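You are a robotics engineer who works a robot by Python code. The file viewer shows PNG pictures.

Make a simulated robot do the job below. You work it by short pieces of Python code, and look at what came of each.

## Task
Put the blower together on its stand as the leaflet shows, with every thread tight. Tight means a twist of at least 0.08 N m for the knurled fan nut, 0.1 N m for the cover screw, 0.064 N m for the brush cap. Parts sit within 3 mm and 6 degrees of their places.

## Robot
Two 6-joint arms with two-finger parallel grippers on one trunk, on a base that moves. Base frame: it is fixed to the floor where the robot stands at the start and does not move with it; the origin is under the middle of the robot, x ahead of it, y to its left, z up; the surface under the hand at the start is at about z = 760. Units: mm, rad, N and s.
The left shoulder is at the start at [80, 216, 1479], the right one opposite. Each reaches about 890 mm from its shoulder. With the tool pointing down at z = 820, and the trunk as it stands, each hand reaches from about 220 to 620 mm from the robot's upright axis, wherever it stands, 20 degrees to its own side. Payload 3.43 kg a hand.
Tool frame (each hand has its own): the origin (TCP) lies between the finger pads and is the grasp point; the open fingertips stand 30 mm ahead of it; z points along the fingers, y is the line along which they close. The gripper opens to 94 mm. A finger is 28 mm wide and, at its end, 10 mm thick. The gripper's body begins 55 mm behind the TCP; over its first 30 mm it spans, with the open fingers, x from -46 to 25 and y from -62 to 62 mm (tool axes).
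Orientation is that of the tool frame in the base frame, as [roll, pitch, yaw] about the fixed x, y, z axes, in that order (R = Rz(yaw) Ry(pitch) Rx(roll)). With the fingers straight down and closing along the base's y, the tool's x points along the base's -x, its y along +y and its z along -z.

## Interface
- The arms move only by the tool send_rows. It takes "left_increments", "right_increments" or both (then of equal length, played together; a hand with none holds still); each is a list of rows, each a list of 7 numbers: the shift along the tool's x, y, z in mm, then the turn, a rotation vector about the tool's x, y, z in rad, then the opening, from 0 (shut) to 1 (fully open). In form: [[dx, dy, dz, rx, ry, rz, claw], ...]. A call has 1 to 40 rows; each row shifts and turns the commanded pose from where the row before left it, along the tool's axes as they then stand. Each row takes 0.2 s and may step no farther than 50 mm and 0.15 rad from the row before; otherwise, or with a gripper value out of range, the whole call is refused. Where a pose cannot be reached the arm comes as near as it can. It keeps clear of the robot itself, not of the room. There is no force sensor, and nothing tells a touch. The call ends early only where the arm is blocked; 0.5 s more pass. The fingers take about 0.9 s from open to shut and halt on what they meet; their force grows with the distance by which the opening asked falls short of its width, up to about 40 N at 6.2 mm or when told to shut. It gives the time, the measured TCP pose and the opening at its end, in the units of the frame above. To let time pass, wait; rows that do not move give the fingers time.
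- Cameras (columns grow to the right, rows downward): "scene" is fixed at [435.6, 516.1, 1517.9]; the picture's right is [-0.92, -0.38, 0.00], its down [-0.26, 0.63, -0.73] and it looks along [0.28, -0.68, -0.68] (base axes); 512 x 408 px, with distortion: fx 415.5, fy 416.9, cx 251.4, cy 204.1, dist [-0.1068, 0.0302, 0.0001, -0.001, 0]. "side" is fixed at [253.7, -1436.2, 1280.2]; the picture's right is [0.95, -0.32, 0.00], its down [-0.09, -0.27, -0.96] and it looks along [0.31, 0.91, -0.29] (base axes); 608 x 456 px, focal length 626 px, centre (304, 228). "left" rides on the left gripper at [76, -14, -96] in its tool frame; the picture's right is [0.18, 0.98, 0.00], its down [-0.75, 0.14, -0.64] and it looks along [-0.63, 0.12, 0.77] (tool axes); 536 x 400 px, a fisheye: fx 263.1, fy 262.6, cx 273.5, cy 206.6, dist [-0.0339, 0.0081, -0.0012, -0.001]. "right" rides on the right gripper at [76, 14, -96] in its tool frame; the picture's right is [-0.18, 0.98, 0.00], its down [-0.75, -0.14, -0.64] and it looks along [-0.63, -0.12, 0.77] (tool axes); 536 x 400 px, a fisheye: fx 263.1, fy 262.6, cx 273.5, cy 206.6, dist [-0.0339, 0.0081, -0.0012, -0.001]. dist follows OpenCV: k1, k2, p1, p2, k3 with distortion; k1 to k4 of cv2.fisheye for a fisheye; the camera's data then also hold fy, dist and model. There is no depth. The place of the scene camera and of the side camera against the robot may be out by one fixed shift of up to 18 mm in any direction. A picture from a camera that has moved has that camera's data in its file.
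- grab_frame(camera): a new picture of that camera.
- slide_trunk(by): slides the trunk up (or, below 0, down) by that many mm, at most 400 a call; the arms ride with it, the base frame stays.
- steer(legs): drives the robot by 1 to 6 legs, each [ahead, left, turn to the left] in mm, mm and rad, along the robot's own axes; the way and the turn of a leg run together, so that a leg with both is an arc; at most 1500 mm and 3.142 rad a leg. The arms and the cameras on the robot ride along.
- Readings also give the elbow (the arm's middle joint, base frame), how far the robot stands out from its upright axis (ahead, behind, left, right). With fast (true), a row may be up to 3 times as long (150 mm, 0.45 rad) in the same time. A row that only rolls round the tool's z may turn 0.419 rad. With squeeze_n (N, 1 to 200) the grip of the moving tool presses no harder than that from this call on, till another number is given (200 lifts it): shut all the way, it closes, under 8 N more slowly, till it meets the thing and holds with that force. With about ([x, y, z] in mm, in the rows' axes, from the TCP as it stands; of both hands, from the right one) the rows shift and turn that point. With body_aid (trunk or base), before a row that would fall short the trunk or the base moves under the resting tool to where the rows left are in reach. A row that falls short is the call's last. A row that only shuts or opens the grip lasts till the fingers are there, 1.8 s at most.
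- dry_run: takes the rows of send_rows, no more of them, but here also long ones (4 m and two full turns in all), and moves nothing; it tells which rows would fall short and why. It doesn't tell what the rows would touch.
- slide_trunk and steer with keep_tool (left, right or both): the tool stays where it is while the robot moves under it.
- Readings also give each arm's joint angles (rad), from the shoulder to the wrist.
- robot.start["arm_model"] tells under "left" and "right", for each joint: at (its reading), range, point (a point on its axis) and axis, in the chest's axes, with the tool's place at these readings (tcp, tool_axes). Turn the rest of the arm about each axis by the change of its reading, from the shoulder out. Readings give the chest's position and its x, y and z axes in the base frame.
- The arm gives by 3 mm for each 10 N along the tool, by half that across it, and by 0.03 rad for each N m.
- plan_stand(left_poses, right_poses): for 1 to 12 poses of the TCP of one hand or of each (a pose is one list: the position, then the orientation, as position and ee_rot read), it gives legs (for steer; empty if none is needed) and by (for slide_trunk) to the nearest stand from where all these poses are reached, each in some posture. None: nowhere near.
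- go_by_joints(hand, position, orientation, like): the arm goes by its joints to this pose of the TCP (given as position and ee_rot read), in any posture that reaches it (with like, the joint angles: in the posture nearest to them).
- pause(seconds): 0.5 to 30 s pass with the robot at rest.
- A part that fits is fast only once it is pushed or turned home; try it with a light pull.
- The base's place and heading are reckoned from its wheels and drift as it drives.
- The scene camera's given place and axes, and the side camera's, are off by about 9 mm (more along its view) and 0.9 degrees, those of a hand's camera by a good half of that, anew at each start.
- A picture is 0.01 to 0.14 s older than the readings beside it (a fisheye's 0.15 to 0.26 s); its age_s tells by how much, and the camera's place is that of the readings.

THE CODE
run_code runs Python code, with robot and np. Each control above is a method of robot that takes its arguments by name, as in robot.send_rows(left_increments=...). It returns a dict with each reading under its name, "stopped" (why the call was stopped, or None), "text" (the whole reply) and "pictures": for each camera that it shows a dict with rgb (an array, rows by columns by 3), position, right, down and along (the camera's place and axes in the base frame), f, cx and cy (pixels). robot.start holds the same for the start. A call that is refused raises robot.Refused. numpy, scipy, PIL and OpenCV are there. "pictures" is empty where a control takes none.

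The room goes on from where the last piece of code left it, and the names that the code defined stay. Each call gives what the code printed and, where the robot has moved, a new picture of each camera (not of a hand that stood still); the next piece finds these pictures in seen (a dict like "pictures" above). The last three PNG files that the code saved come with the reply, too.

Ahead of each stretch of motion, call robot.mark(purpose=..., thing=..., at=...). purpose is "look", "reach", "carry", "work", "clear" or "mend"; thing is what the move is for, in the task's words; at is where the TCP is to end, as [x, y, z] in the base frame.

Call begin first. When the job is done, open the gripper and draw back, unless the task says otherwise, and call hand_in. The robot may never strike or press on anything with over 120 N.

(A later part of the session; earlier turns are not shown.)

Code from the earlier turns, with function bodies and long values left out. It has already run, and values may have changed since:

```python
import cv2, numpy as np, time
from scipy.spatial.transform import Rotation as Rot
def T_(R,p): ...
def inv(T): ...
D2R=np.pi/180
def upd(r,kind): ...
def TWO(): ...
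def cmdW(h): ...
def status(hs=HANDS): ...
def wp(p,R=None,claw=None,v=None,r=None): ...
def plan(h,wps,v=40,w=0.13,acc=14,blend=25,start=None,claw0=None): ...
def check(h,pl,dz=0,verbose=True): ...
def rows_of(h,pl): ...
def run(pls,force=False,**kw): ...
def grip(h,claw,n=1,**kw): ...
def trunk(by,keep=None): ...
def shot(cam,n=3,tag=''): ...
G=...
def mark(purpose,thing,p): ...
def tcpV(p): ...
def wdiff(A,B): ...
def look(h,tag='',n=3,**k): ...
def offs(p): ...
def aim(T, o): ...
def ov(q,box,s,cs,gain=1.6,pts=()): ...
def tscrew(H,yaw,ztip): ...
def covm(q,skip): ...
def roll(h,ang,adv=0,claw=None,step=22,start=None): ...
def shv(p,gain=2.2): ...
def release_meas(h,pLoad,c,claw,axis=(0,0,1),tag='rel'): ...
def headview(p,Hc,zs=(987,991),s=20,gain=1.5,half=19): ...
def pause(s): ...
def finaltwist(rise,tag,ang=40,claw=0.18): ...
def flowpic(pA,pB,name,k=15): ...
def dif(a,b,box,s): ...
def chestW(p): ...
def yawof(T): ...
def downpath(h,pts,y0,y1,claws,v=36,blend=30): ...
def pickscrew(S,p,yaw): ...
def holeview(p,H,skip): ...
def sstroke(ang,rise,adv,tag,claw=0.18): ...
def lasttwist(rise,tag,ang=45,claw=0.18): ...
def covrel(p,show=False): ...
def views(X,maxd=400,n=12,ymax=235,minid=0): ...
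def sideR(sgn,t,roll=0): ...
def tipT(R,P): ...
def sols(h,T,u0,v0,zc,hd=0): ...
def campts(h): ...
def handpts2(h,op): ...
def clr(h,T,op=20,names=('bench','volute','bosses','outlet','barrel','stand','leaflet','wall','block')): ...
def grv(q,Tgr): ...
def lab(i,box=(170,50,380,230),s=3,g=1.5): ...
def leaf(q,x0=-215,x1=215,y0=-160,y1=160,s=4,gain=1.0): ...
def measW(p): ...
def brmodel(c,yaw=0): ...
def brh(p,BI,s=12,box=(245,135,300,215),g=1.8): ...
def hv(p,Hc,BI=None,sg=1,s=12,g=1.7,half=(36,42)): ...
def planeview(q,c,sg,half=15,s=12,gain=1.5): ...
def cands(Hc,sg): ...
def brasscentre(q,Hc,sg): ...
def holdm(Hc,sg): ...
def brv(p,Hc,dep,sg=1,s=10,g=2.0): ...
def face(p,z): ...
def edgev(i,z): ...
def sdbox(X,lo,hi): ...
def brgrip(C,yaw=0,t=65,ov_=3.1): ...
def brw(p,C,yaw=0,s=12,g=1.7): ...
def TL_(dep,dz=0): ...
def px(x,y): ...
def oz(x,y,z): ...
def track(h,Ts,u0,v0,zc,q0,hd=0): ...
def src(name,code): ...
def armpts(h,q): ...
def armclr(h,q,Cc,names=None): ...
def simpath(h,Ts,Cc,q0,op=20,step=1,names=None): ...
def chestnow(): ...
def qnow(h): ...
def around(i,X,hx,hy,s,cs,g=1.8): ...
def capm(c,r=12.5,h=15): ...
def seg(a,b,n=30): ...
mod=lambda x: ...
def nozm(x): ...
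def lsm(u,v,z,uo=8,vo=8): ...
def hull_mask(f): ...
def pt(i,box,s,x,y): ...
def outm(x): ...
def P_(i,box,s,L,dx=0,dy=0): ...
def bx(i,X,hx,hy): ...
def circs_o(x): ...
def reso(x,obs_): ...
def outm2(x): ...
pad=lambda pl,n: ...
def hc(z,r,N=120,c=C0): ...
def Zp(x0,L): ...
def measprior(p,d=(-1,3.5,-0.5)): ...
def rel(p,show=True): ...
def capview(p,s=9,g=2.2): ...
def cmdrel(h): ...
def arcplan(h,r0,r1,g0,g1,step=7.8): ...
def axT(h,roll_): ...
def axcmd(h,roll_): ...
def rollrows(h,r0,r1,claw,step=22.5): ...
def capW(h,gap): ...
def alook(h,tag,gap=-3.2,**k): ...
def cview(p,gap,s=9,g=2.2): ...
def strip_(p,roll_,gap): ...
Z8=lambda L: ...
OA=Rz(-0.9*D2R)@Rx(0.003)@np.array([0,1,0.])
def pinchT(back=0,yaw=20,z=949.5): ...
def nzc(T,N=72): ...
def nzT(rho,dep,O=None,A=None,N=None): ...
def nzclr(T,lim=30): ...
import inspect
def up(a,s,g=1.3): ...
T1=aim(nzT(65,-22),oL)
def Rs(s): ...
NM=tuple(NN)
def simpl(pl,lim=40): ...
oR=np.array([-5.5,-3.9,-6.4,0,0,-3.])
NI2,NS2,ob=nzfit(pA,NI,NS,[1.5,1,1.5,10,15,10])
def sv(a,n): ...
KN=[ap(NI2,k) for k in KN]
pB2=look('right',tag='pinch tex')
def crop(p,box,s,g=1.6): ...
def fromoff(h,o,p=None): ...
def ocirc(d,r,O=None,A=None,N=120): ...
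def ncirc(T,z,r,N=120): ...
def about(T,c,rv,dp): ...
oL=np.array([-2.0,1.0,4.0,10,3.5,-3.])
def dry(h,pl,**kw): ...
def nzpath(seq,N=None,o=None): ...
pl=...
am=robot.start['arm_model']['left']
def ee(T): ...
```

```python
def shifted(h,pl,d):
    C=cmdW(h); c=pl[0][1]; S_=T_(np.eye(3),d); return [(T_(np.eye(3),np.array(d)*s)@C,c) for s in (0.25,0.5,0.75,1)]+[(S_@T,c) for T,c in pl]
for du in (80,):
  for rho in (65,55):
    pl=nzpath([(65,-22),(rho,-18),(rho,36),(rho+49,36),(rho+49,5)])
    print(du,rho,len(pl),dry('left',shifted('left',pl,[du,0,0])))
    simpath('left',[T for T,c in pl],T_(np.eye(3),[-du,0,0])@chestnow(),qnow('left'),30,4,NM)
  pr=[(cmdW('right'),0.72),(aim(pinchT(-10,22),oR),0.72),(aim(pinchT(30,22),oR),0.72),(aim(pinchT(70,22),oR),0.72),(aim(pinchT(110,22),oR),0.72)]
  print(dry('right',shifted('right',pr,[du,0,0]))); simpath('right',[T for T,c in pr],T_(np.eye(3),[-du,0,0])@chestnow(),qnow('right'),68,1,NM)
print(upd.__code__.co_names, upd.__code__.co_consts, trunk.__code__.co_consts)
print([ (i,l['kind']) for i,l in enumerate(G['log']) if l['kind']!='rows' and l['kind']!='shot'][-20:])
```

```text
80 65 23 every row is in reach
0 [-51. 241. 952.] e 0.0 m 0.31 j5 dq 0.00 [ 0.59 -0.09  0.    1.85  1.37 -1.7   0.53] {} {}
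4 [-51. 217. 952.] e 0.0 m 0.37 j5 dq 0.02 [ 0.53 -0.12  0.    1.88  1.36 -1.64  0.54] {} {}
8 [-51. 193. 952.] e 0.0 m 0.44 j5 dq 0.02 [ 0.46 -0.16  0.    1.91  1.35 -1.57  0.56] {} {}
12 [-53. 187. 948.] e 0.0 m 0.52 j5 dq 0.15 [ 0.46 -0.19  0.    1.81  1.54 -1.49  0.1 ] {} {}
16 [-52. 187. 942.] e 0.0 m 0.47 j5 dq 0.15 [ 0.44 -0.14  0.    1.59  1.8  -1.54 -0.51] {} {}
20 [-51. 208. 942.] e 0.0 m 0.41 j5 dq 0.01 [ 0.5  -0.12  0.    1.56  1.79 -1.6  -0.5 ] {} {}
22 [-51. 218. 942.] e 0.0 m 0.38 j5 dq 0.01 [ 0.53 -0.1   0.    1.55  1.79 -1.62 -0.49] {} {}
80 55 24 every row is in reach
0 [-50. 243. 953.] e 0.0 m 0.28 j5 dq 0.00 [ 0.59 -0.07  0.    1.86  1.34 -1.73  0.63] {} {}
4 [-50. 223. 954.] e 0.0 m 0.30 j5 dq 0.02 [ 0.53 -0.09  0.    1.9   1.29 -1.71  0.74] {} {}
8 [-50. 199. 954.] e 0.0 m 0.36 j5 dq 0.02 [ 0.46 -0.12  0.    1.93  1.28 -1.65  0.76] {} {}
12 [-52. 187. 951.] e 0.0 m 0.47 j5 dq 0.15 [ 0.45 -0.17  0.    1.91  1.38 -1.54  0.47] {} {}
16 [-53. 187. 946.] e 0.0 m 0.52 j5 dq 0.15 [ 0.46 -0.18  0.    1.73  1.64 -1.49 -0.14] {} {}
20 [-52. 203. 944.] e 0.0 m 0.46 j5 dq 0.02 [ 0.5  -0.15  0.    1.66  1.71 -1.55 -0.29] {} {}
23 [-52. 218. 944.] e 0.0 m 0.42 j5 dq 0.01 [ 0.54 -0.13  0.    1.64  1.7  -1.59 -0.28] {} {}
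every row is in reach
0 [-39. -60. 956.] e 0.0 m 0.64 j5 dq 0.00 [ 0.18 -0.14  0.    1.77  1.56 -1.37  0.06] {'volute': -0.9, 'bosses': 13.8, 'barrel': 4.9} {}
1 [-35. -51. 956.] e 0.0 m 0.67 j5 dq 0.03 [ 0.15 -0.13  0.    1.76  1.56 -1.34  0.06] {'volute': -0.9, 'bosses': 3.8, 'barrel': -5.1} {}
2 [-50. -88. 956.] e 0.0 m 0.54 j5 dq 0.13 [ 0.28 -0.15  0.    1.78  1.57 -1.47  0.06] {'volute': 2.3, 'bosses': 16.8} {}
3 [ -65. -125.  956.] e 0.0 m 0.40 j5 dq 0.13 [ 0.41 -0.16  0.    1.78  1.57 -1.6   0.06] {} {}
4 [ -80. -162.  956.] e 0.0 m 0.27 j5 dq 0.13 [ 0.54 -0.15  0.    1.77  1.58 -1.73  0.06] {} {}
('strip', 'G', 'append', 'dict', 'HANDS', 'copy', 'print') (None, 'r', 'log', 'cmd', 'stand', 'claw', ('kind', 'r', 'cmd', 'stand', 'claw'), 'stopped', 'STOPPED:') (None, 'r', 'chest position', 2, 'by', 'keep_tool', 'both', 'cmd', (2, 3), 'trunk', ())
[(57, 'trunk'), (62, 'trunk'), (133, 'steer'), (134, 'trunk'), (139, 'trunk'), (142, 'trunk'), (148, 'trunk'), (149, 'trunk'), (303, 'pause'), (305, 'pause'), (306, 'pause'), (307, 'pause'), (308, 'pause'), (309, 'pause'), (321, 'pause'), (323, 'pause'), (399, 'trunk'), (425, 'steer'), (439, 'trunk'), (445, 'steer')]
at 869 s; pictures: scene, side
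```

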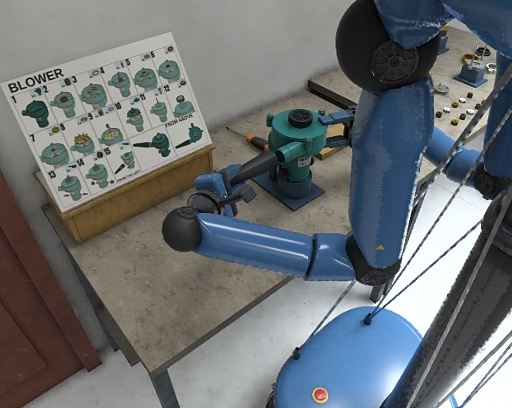

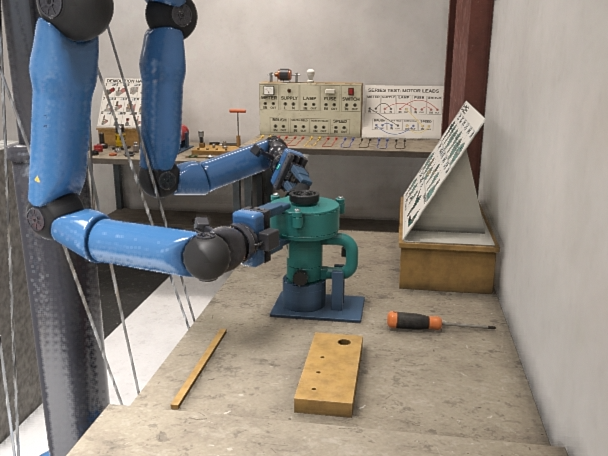

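```python
mark('mend','nozzle',cmdW('left')[:3,3])
grip('right',0.74,1)
print(G['r']['right_grip_width'])
r=robot.steer(legs=[[-80,0,0]],keep_tool='both'); print(r['text'])
G['TWO'].append(G['TWO'][-1].copy()); G['stand']+=1; upd(r,'steer'); status()
pB=look('right',tag='after back'); pA=shot('left',tag='after back')
sv(crop(pA,(230,0,350,80),12),'a.png'); sv(crop(pB,(215,0,335,80),12,2.2),'b.png')
```

```text
70.2
time_s: 872.7
left_position: [708.1, -73.4, 959.9]
left_ee_rot: [-1.813, -0.343, -3.05]
left_grip_width: 29.4
left_joint angles: [0.593, -0.073, 0.0, 1.864, 1.37, -1.717, 0.548]
left_elbow: [388.6, 92.0, 974.5]
right_position: [569.9, -353.2, 948.9]
right_ee_rot: [1.565, 0.0, 2.281]
right_grip_width: 70.2
right_joint angles: [0.206, -0.145, 0.0, 1.754, 1.569, -1.396, 0.035]
right_elbow: [167.8, -283.1, 973.7]
trunk travel left (down, up): [-669.0, 171.0]
robot x, y, heading: [208.6, -65.1, -0.484]
stands out: [481.0, 392.0, 459.0, 369.0]
chest position: [209.5, -64.4, 1337.3]
chest axes: [[0.8864, -0.463, 0.0002], [0.463, 0.8864, 0.0], [-0.0002, 0.0001, 1.0]]
left cmd [-49.61 244.67 956.  ] meas-cmd [1.81 0.73 4.01] rot(mrad,W) [  5.8  -2.7 -11.3] grip 29.4 q [0.593, -0.073, 0.0, 1.864, 1.37, -1.717, 0.548]
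right cmd [-38.74 -59.92 955.9 ] meas-cmd [-1.89 -6.67 -6.67] rot(mrad,W) [ 4.7 -2.7  2.1] grip 70.2 q [0.206, -0.145, 0.0, 1.754, 1.569, -1.396, 0.035]
t 872.7 chest [-494.04   22.64 1337.31]
pic 525 right n 2 rms 0.6 sd [0.57 0.64 0.6 ] tcp [-41.18 -65.91 949.88] vis-meas [-0.5  0.7  0.7 -0.1  0.5  0.8] vis-cmd [-2.4 -6.  -6.   4.6 -2.2  2.9]
at 873 s; pictures: scene, right, side, a.png, b.png
```

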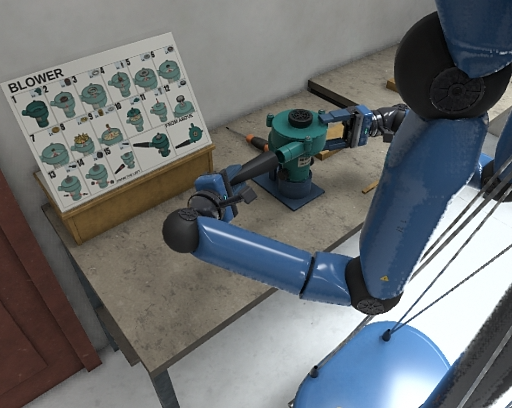

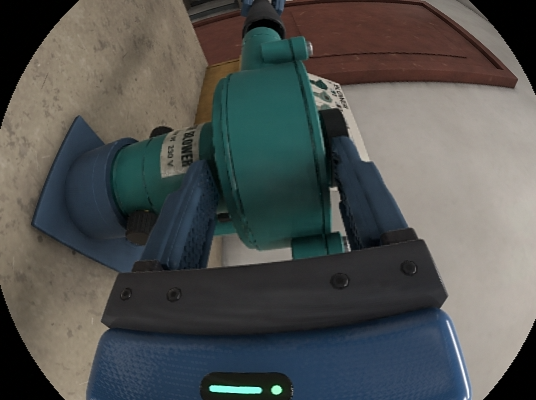

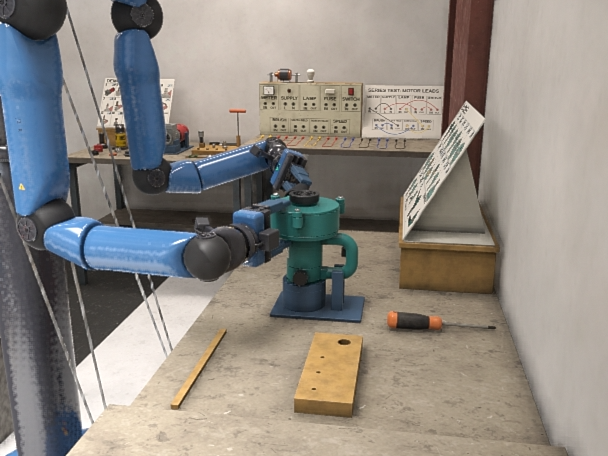

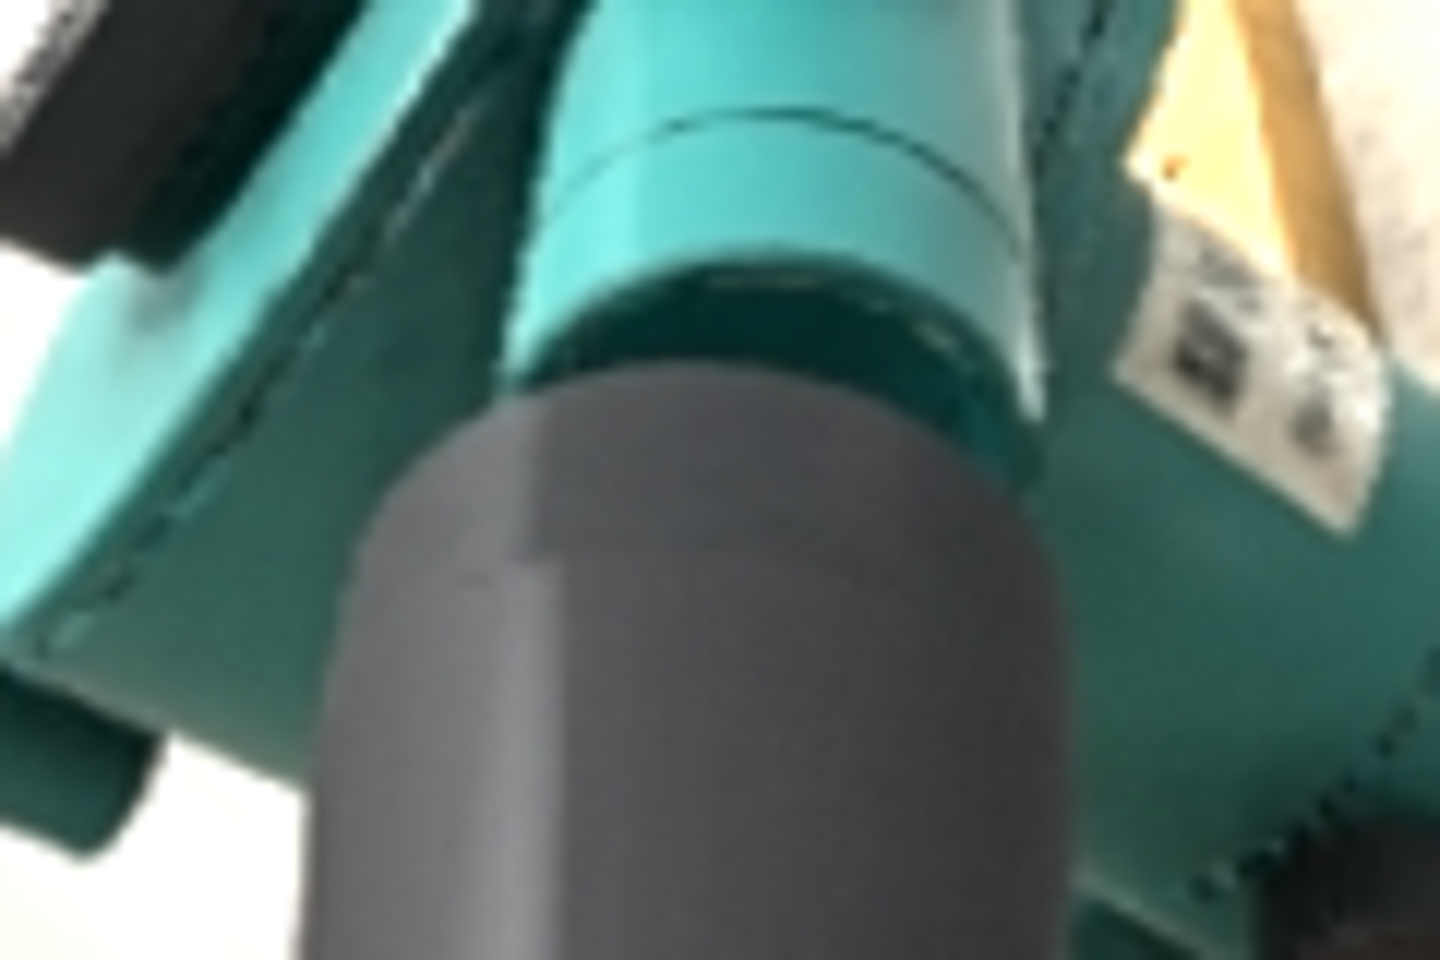

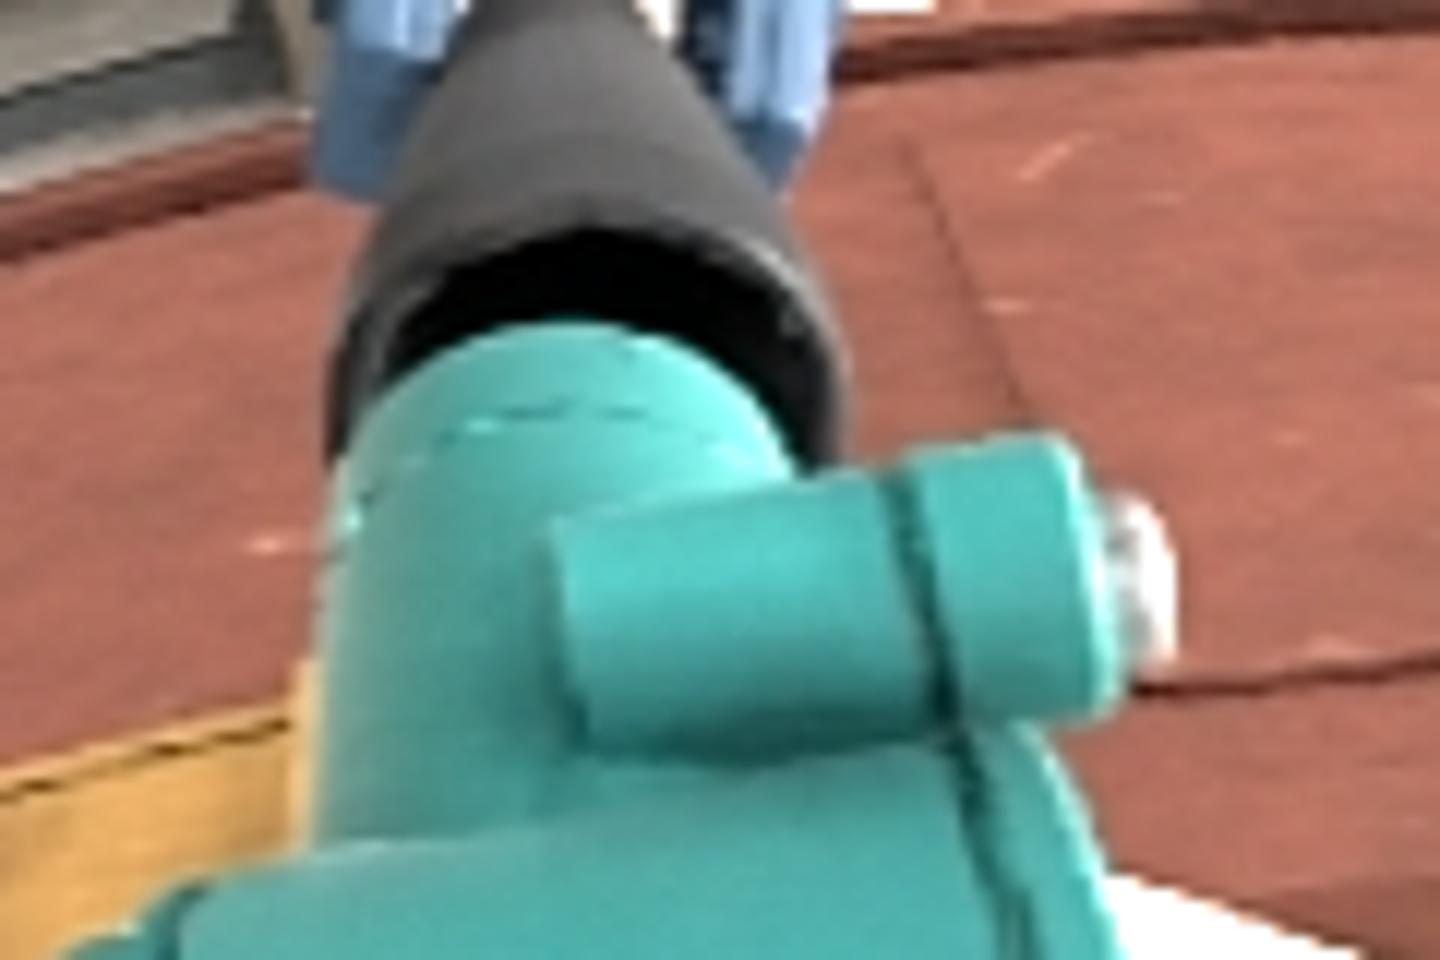

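```python
C=cmdW('left'); M=(C@NI2)[:3,3]
Tn=about(C,M,[-0.008,0,0],-np.array([1.9,0,3.1])-OA*16.3)
pl=plan('left',[wp(Tn[:3,3],Tn[:3,:3],v=7)])
CR=T_(np.eye(3),[0,0,2.3])@cmdW('right'); pr=[(CR,0.64),(CR,0.5),(CR,0.0)]
print(dry('left',pl))
mark('carry','nozzle',Tn[:3,3])
r=both({'left':pl,'right':pr},still=4); status(); print([k for k in r if 'reach' in k])
pA=shot('left',tag='nz near'); pB=shot('right',tag='pinch closed')
print(hloc2(pA,fromoff('left',[-2,1,4,10,0,-3]),KN,wins=(4,2.5,1.5,0.8),sig=(2,2,2,4,4,4),names=['s1','b_1','b_-1','c_1','c_-1','cb','pv1','pu0','v_-1']),offs(pA).round(2))
sv(crop(pA,(230,0,350,80),12),'a.png'); sv(crop(pB,(215,0,335,80),12,2.2),'b.png'); sv(hshow(pA),'c.png')
```

```text
every row is in reach
left cmd [-51.76 228.41 951.9 ] meas-cmd [2.52 0.77 4.22] rot(mrad,W) [ 2.9 -1.5 -9.2] grip 29.4 q [0.559, -0.103, 0.0, 1.876, 1.37, -1.679, 0.543]
right cmd [-38.74 -59.92 958.2 ] meas-cmd [-1.57 -4.92 -7.37] rot(mrad,W) [-0.5  0.4  4.1] grip 55.7 q [0.204, -0.145, 0.0, 1.761, 1.564, -1.398, 0.045]
t 874.1 chest [-492.97   22.53 1336.41]
[]
(103, 0.15) [-2.61  1.9   3.75  9.37 -3.5   1.59]
at 874 s; pictures: scene, right, left, side, a.png, b.png, c.png
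```

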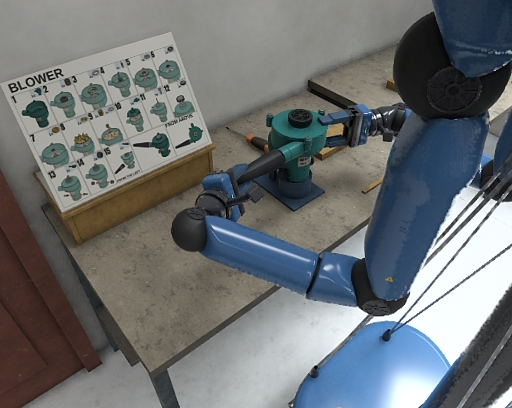

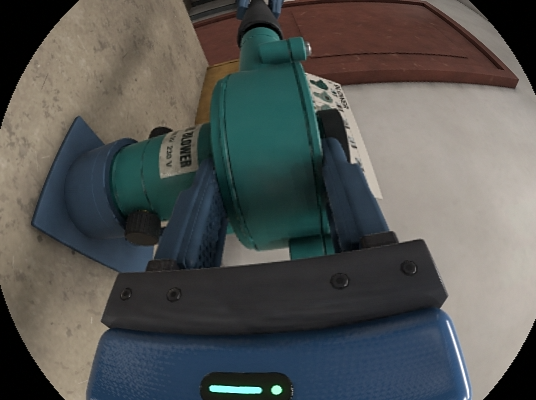

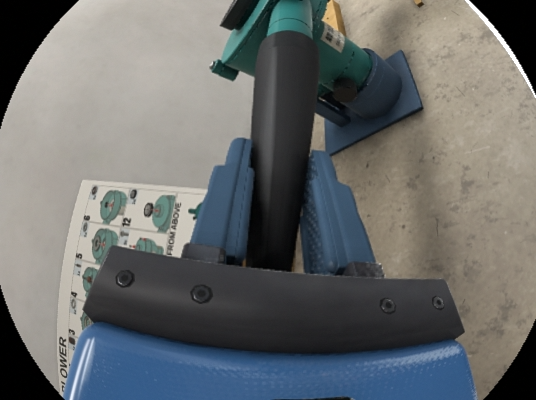

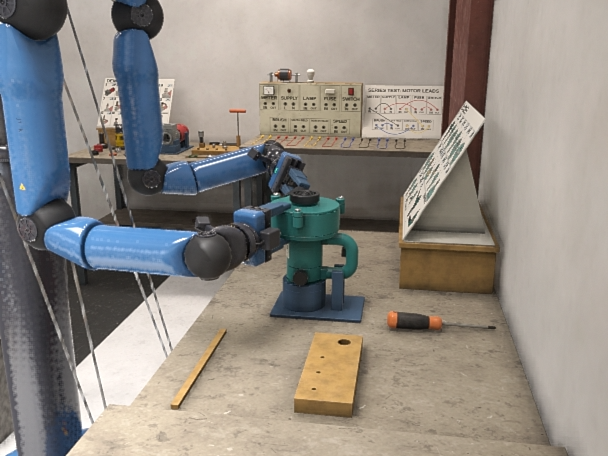

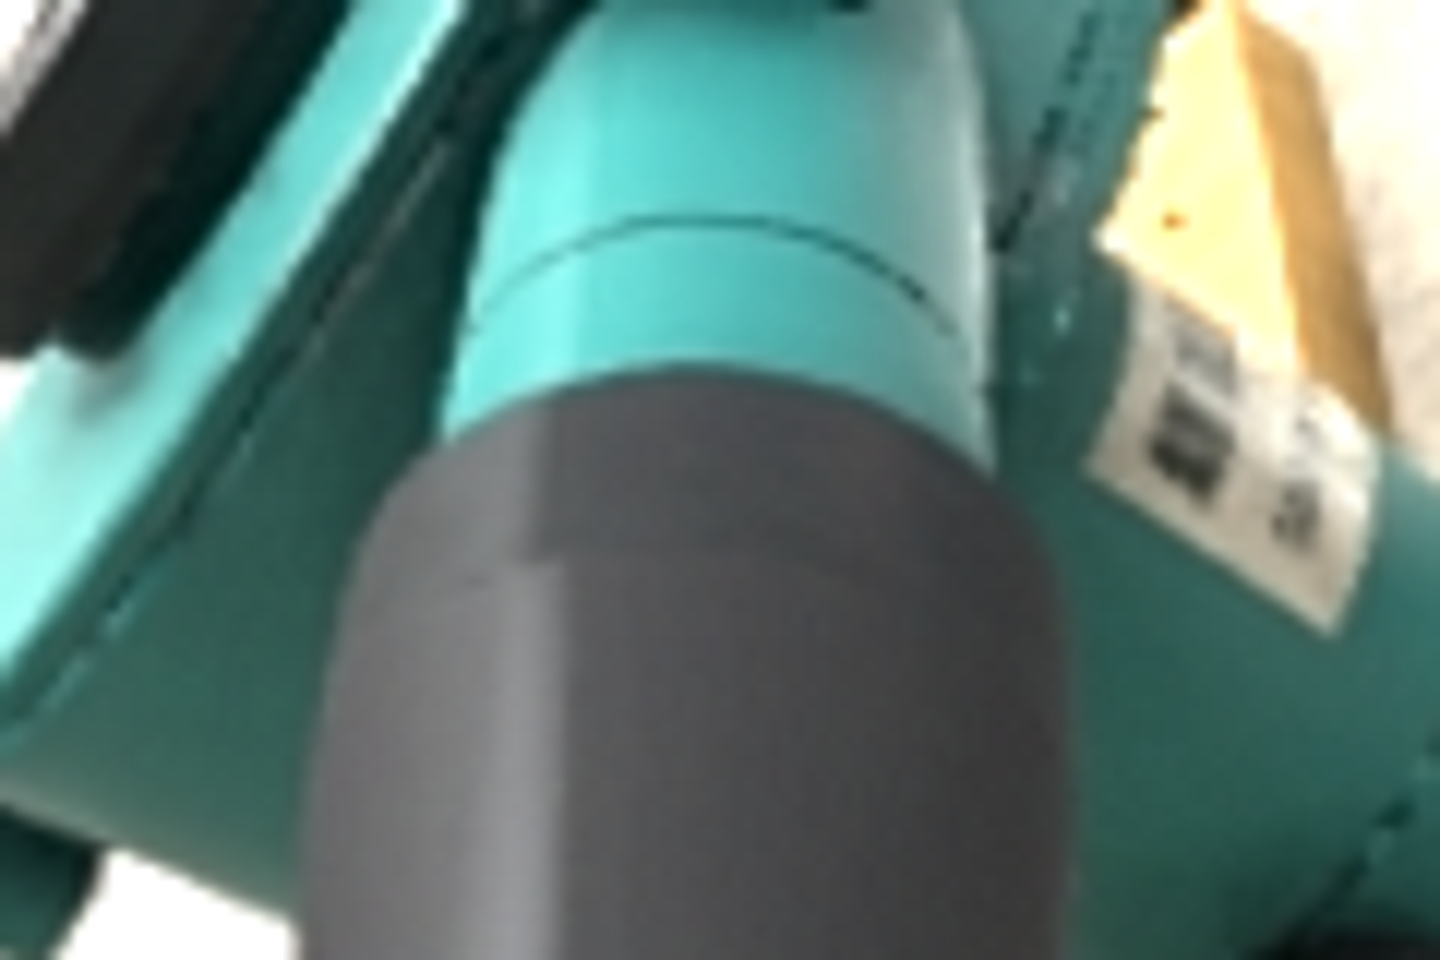

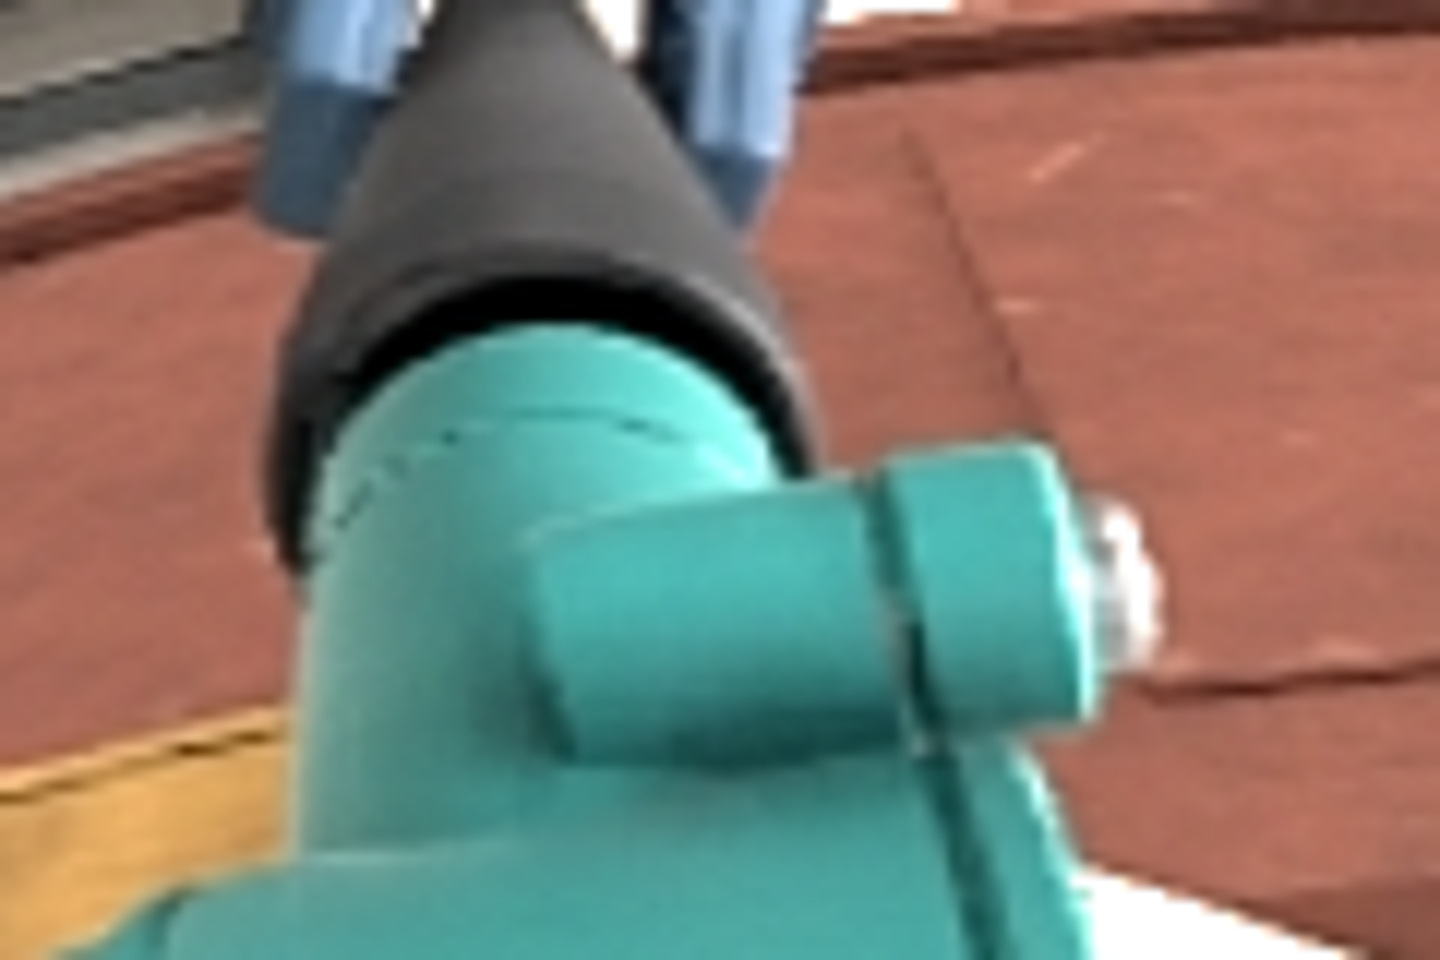

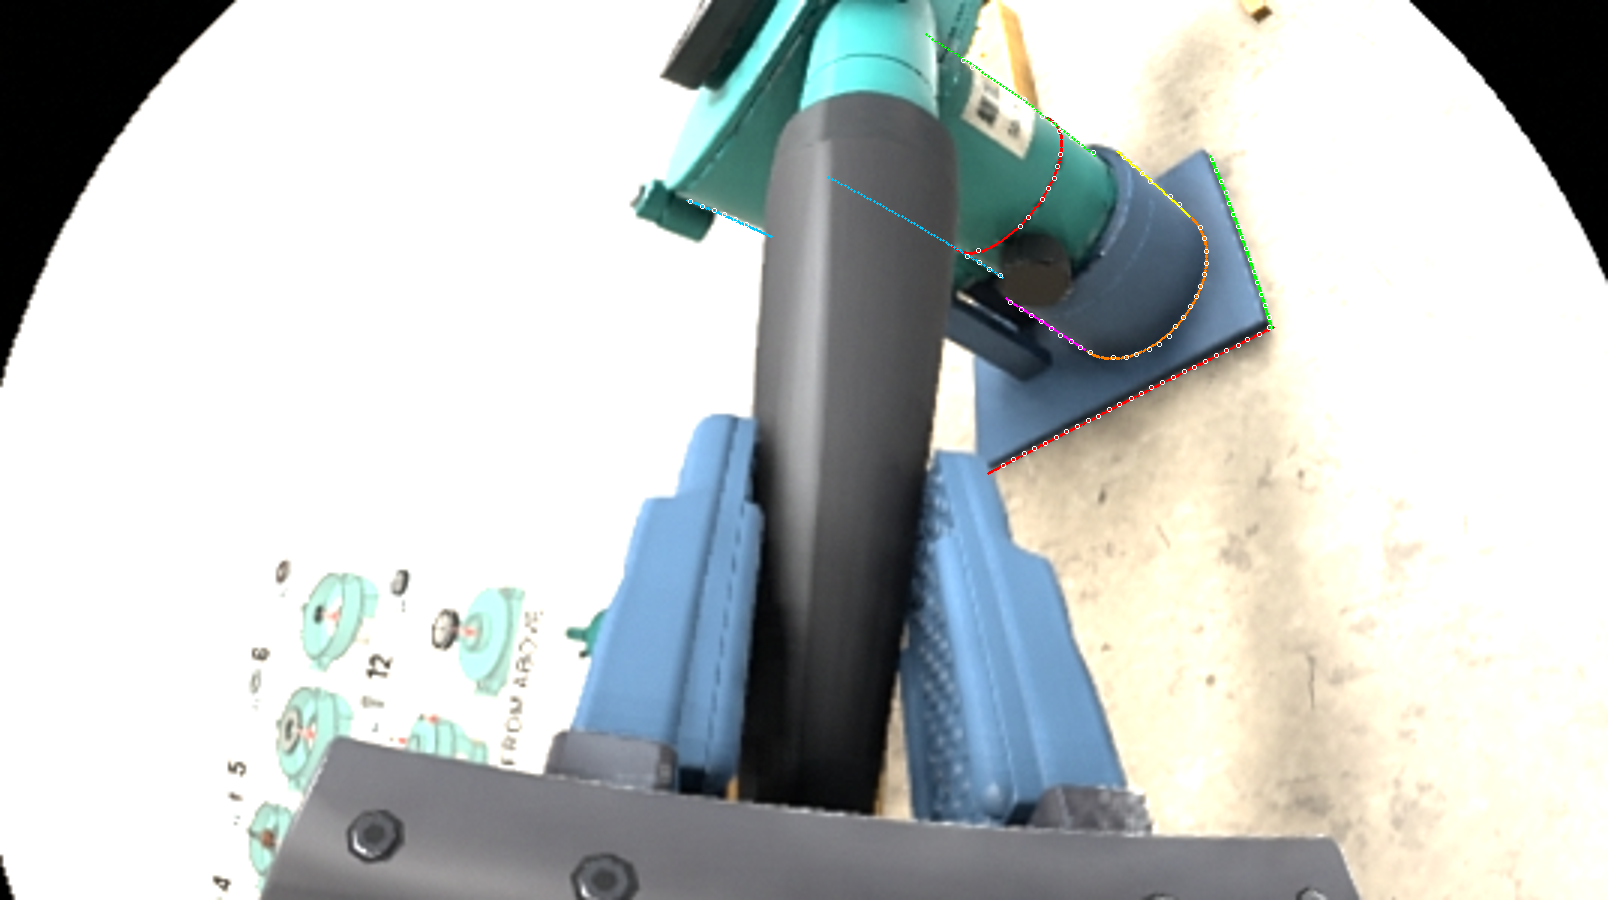

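```python
TB=tcpV(pB2).copy(); TB[:3,3]+=[0,0,2.3]
print(hloc2(pB,TB,None,wins=(2,1.2,0.8),sig=(1.5,1.5,1,3,3,3),names=['s1','b_-1','v_-1','c_1','c_-1','cb','pv0','pu0','os']),offs(pB).round(2),tcpV(pB)[:3,3].round(2))
BOSSY=[20,38,255]
J=joint(pA,pB,NI2,g0=(18.5,0.3,0.7),fL=('seam','so1','so-1'),gs=(0.4,0.5,0.3)); sv(J['ims'][0],'a.png'); sv(J['ims'][1],'b.png')
```

```text
(123, 0.15) [-3.56 -2.24 -8.96  0.94  1.35  6.45] [-42.29 -62.15 949.24]
L seam 31 -0.01/0.08 | L so1 9 -0.42/0.42 | L so-1 8 0.50/0.50 | L m 25 0.02/0.15 | L y1 5 0.05/0.05 | L y-1 5 -0.06/0.18 | L c1 24 0.01/0.07 | L c-1 23 -0.05/0.20 | R seam 21 -0.06/0.18 | R endR 28 0.02/0.09 | R in 27 0.04/0.18 | R c1 4 -0.15/0.15 | R c-1 6 0.28/0.28 | R y-1 4 -0.62/0.62 | 
x [-0.89 -1.36  0.06  0.08 -2.51  1.11  9.58  0.68  2.42  0.19  1.11  0.29  2.05  0.   -0.15 -0.08 -0.04  0.35  1.51 -1.49 -0.93] g [20.55  0.3   0.55]
dep -4.81 lateral [ 0.56 -0.01 -0.69] axis-OA (mrad) [-7.7  0.   8.8]
at 874 s; pictures: a.png, b.png
```

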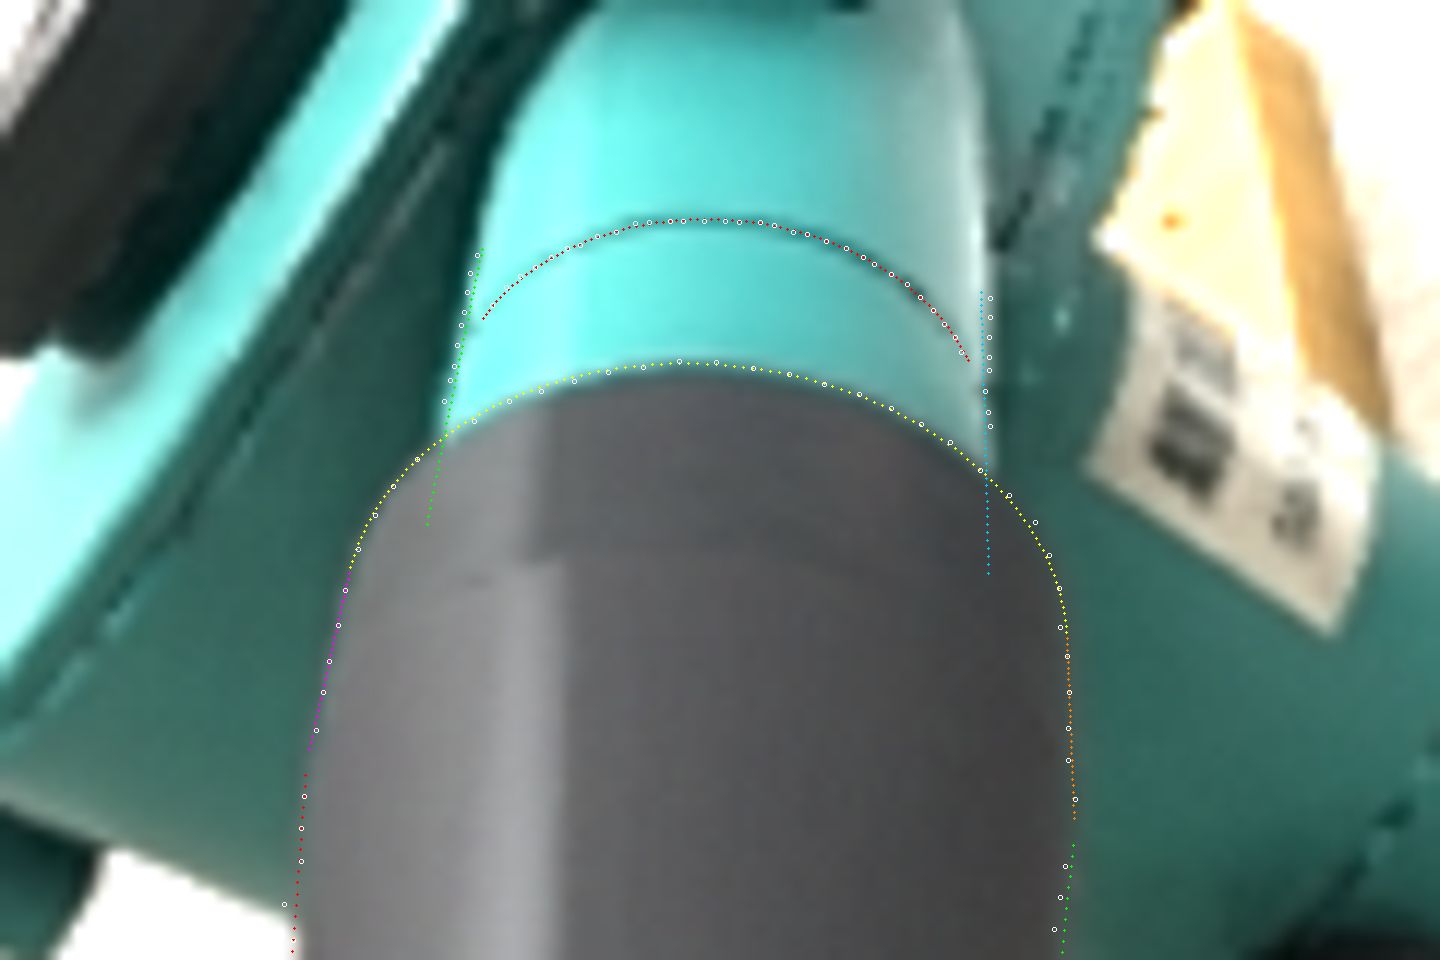

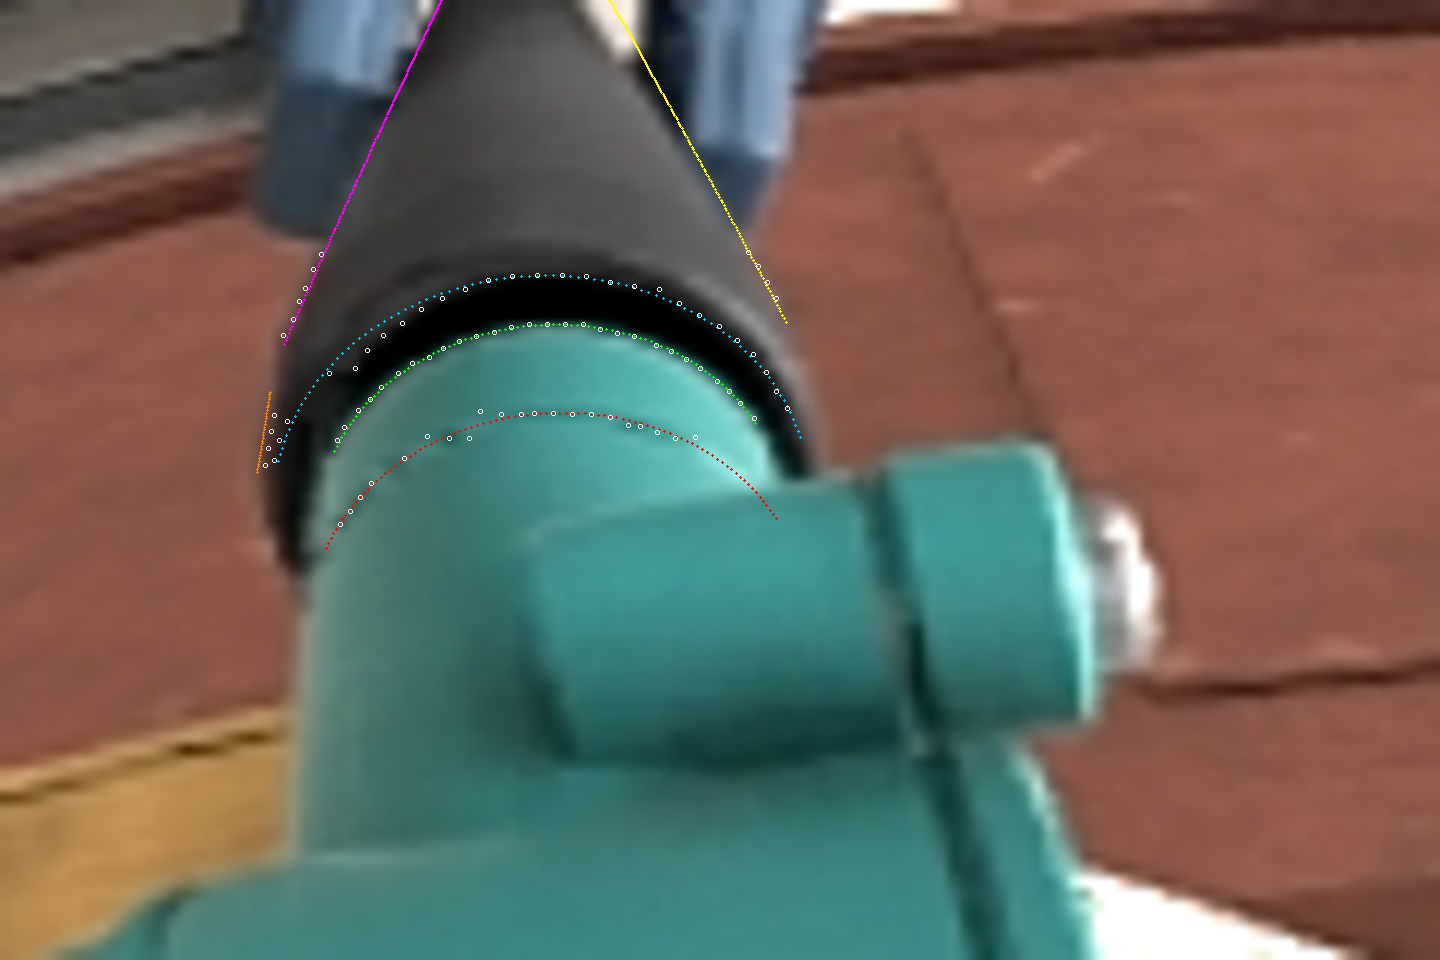

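```python
pA0,pB0=pA,pB
def dm(h): 
    r=G['r']; Tm=TWO()@T_(Rot.from_euler('xyz',r[h+'_ee_rot']).as_matrix(),r[h+'_position']); return wdiff(Tm,cmdW(h))
dL0,dR0=dm('left'),dm('right'); print(dL0.round(2),dR0.round(2))
C=cmdW('left'); M=(C@NI2)[:3,3]
CN=about(C,M,[-0.004,0,-0.003],np.array([-0.4,0,0.6])-OA*4.8)   # command for dep 0
MN=(CN@NI2)[:3,3]; CR0=cmdW('right')
def NC(dep,ang=0): return about(CN,MN,OA*ang*D2R,-OA*dep)
print('sign check',np.round((nzT(75,0,N=NI2)@inv(nzT(65,0,N=NI2)))[:3,:3]@[0,0,1.],3),np.round((NC(0,10)@inv(NC(0,0)))[:3,:3]@[0,0,1.],3))
mark('work','nozzle',NC(19.5)[:3,3])
run({'left':[(NC(d),0.0) for d in (-3,-0.5,2.5,6,9.5,9.5)]})
a=dm('left')-dL0; b=dm('right')-dR0; print('dep 9.5',a.round(2),b.round(2))
if a[1]<2.5:
    run({'left':[(NC(d),0.0) for d in (13,16.5,19,21,21,21)]}); a=dm('left')-dL0; b=dm('right')-dR0; print('dep 21',a.round(2),b.round(2))
status()
pA=shot('left',tag='nz on'); pB=shot('right',tag='nz on')
sv(crop(pA,(230,0,350,80),12),'a.png'); sv(crop(pB,(215,0,335,80),12,2.2),'b.png')
```

```text
[ 2.52  0.77  4.22  2.87 -1.49 -9.23] [-1.57 -4.92 -7.37 -0.51  0.44  4.09]
sign check [-0.17  0.    0.98] [ 0.17 -0.    0.98]
dep 9.5 [ 0.28  1.28 -0.37  3.76 -1.36  5.35] [ 0.14 -0.49 -0.1   3.16 -0.17  3.  ]
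dep 21 [-0.36  3.33  0.47  7.76 -2.33  7.33] [ 0.05 -0.54 -0.4   3.72 -1.46  8.  ]
left cmd [-52.21 202.66 951.94] meas-cmd [2.16 4.1  4.69] rot(mrad,W) [10.6 -3.8 -1.9] grip 29.4 q [0.497, -0.14, 0.0, 1.916, 1.356, -1.618, 0.557]
right cmd [-38.74 -59.92 958.2 ] meas-cmd [-1.51 -5.46 -7.77] rot(mrad,W) [ 3.2 -1.  12.1] grip 55.7 q [0.211, -0.138, 0.0, 1.752, 1.567, -1.412, 0.044]
t 877.0 chest [-493.69   22.83 1336.11]
at 877 s; pictures: scene, left, side, a.png, b.png
```

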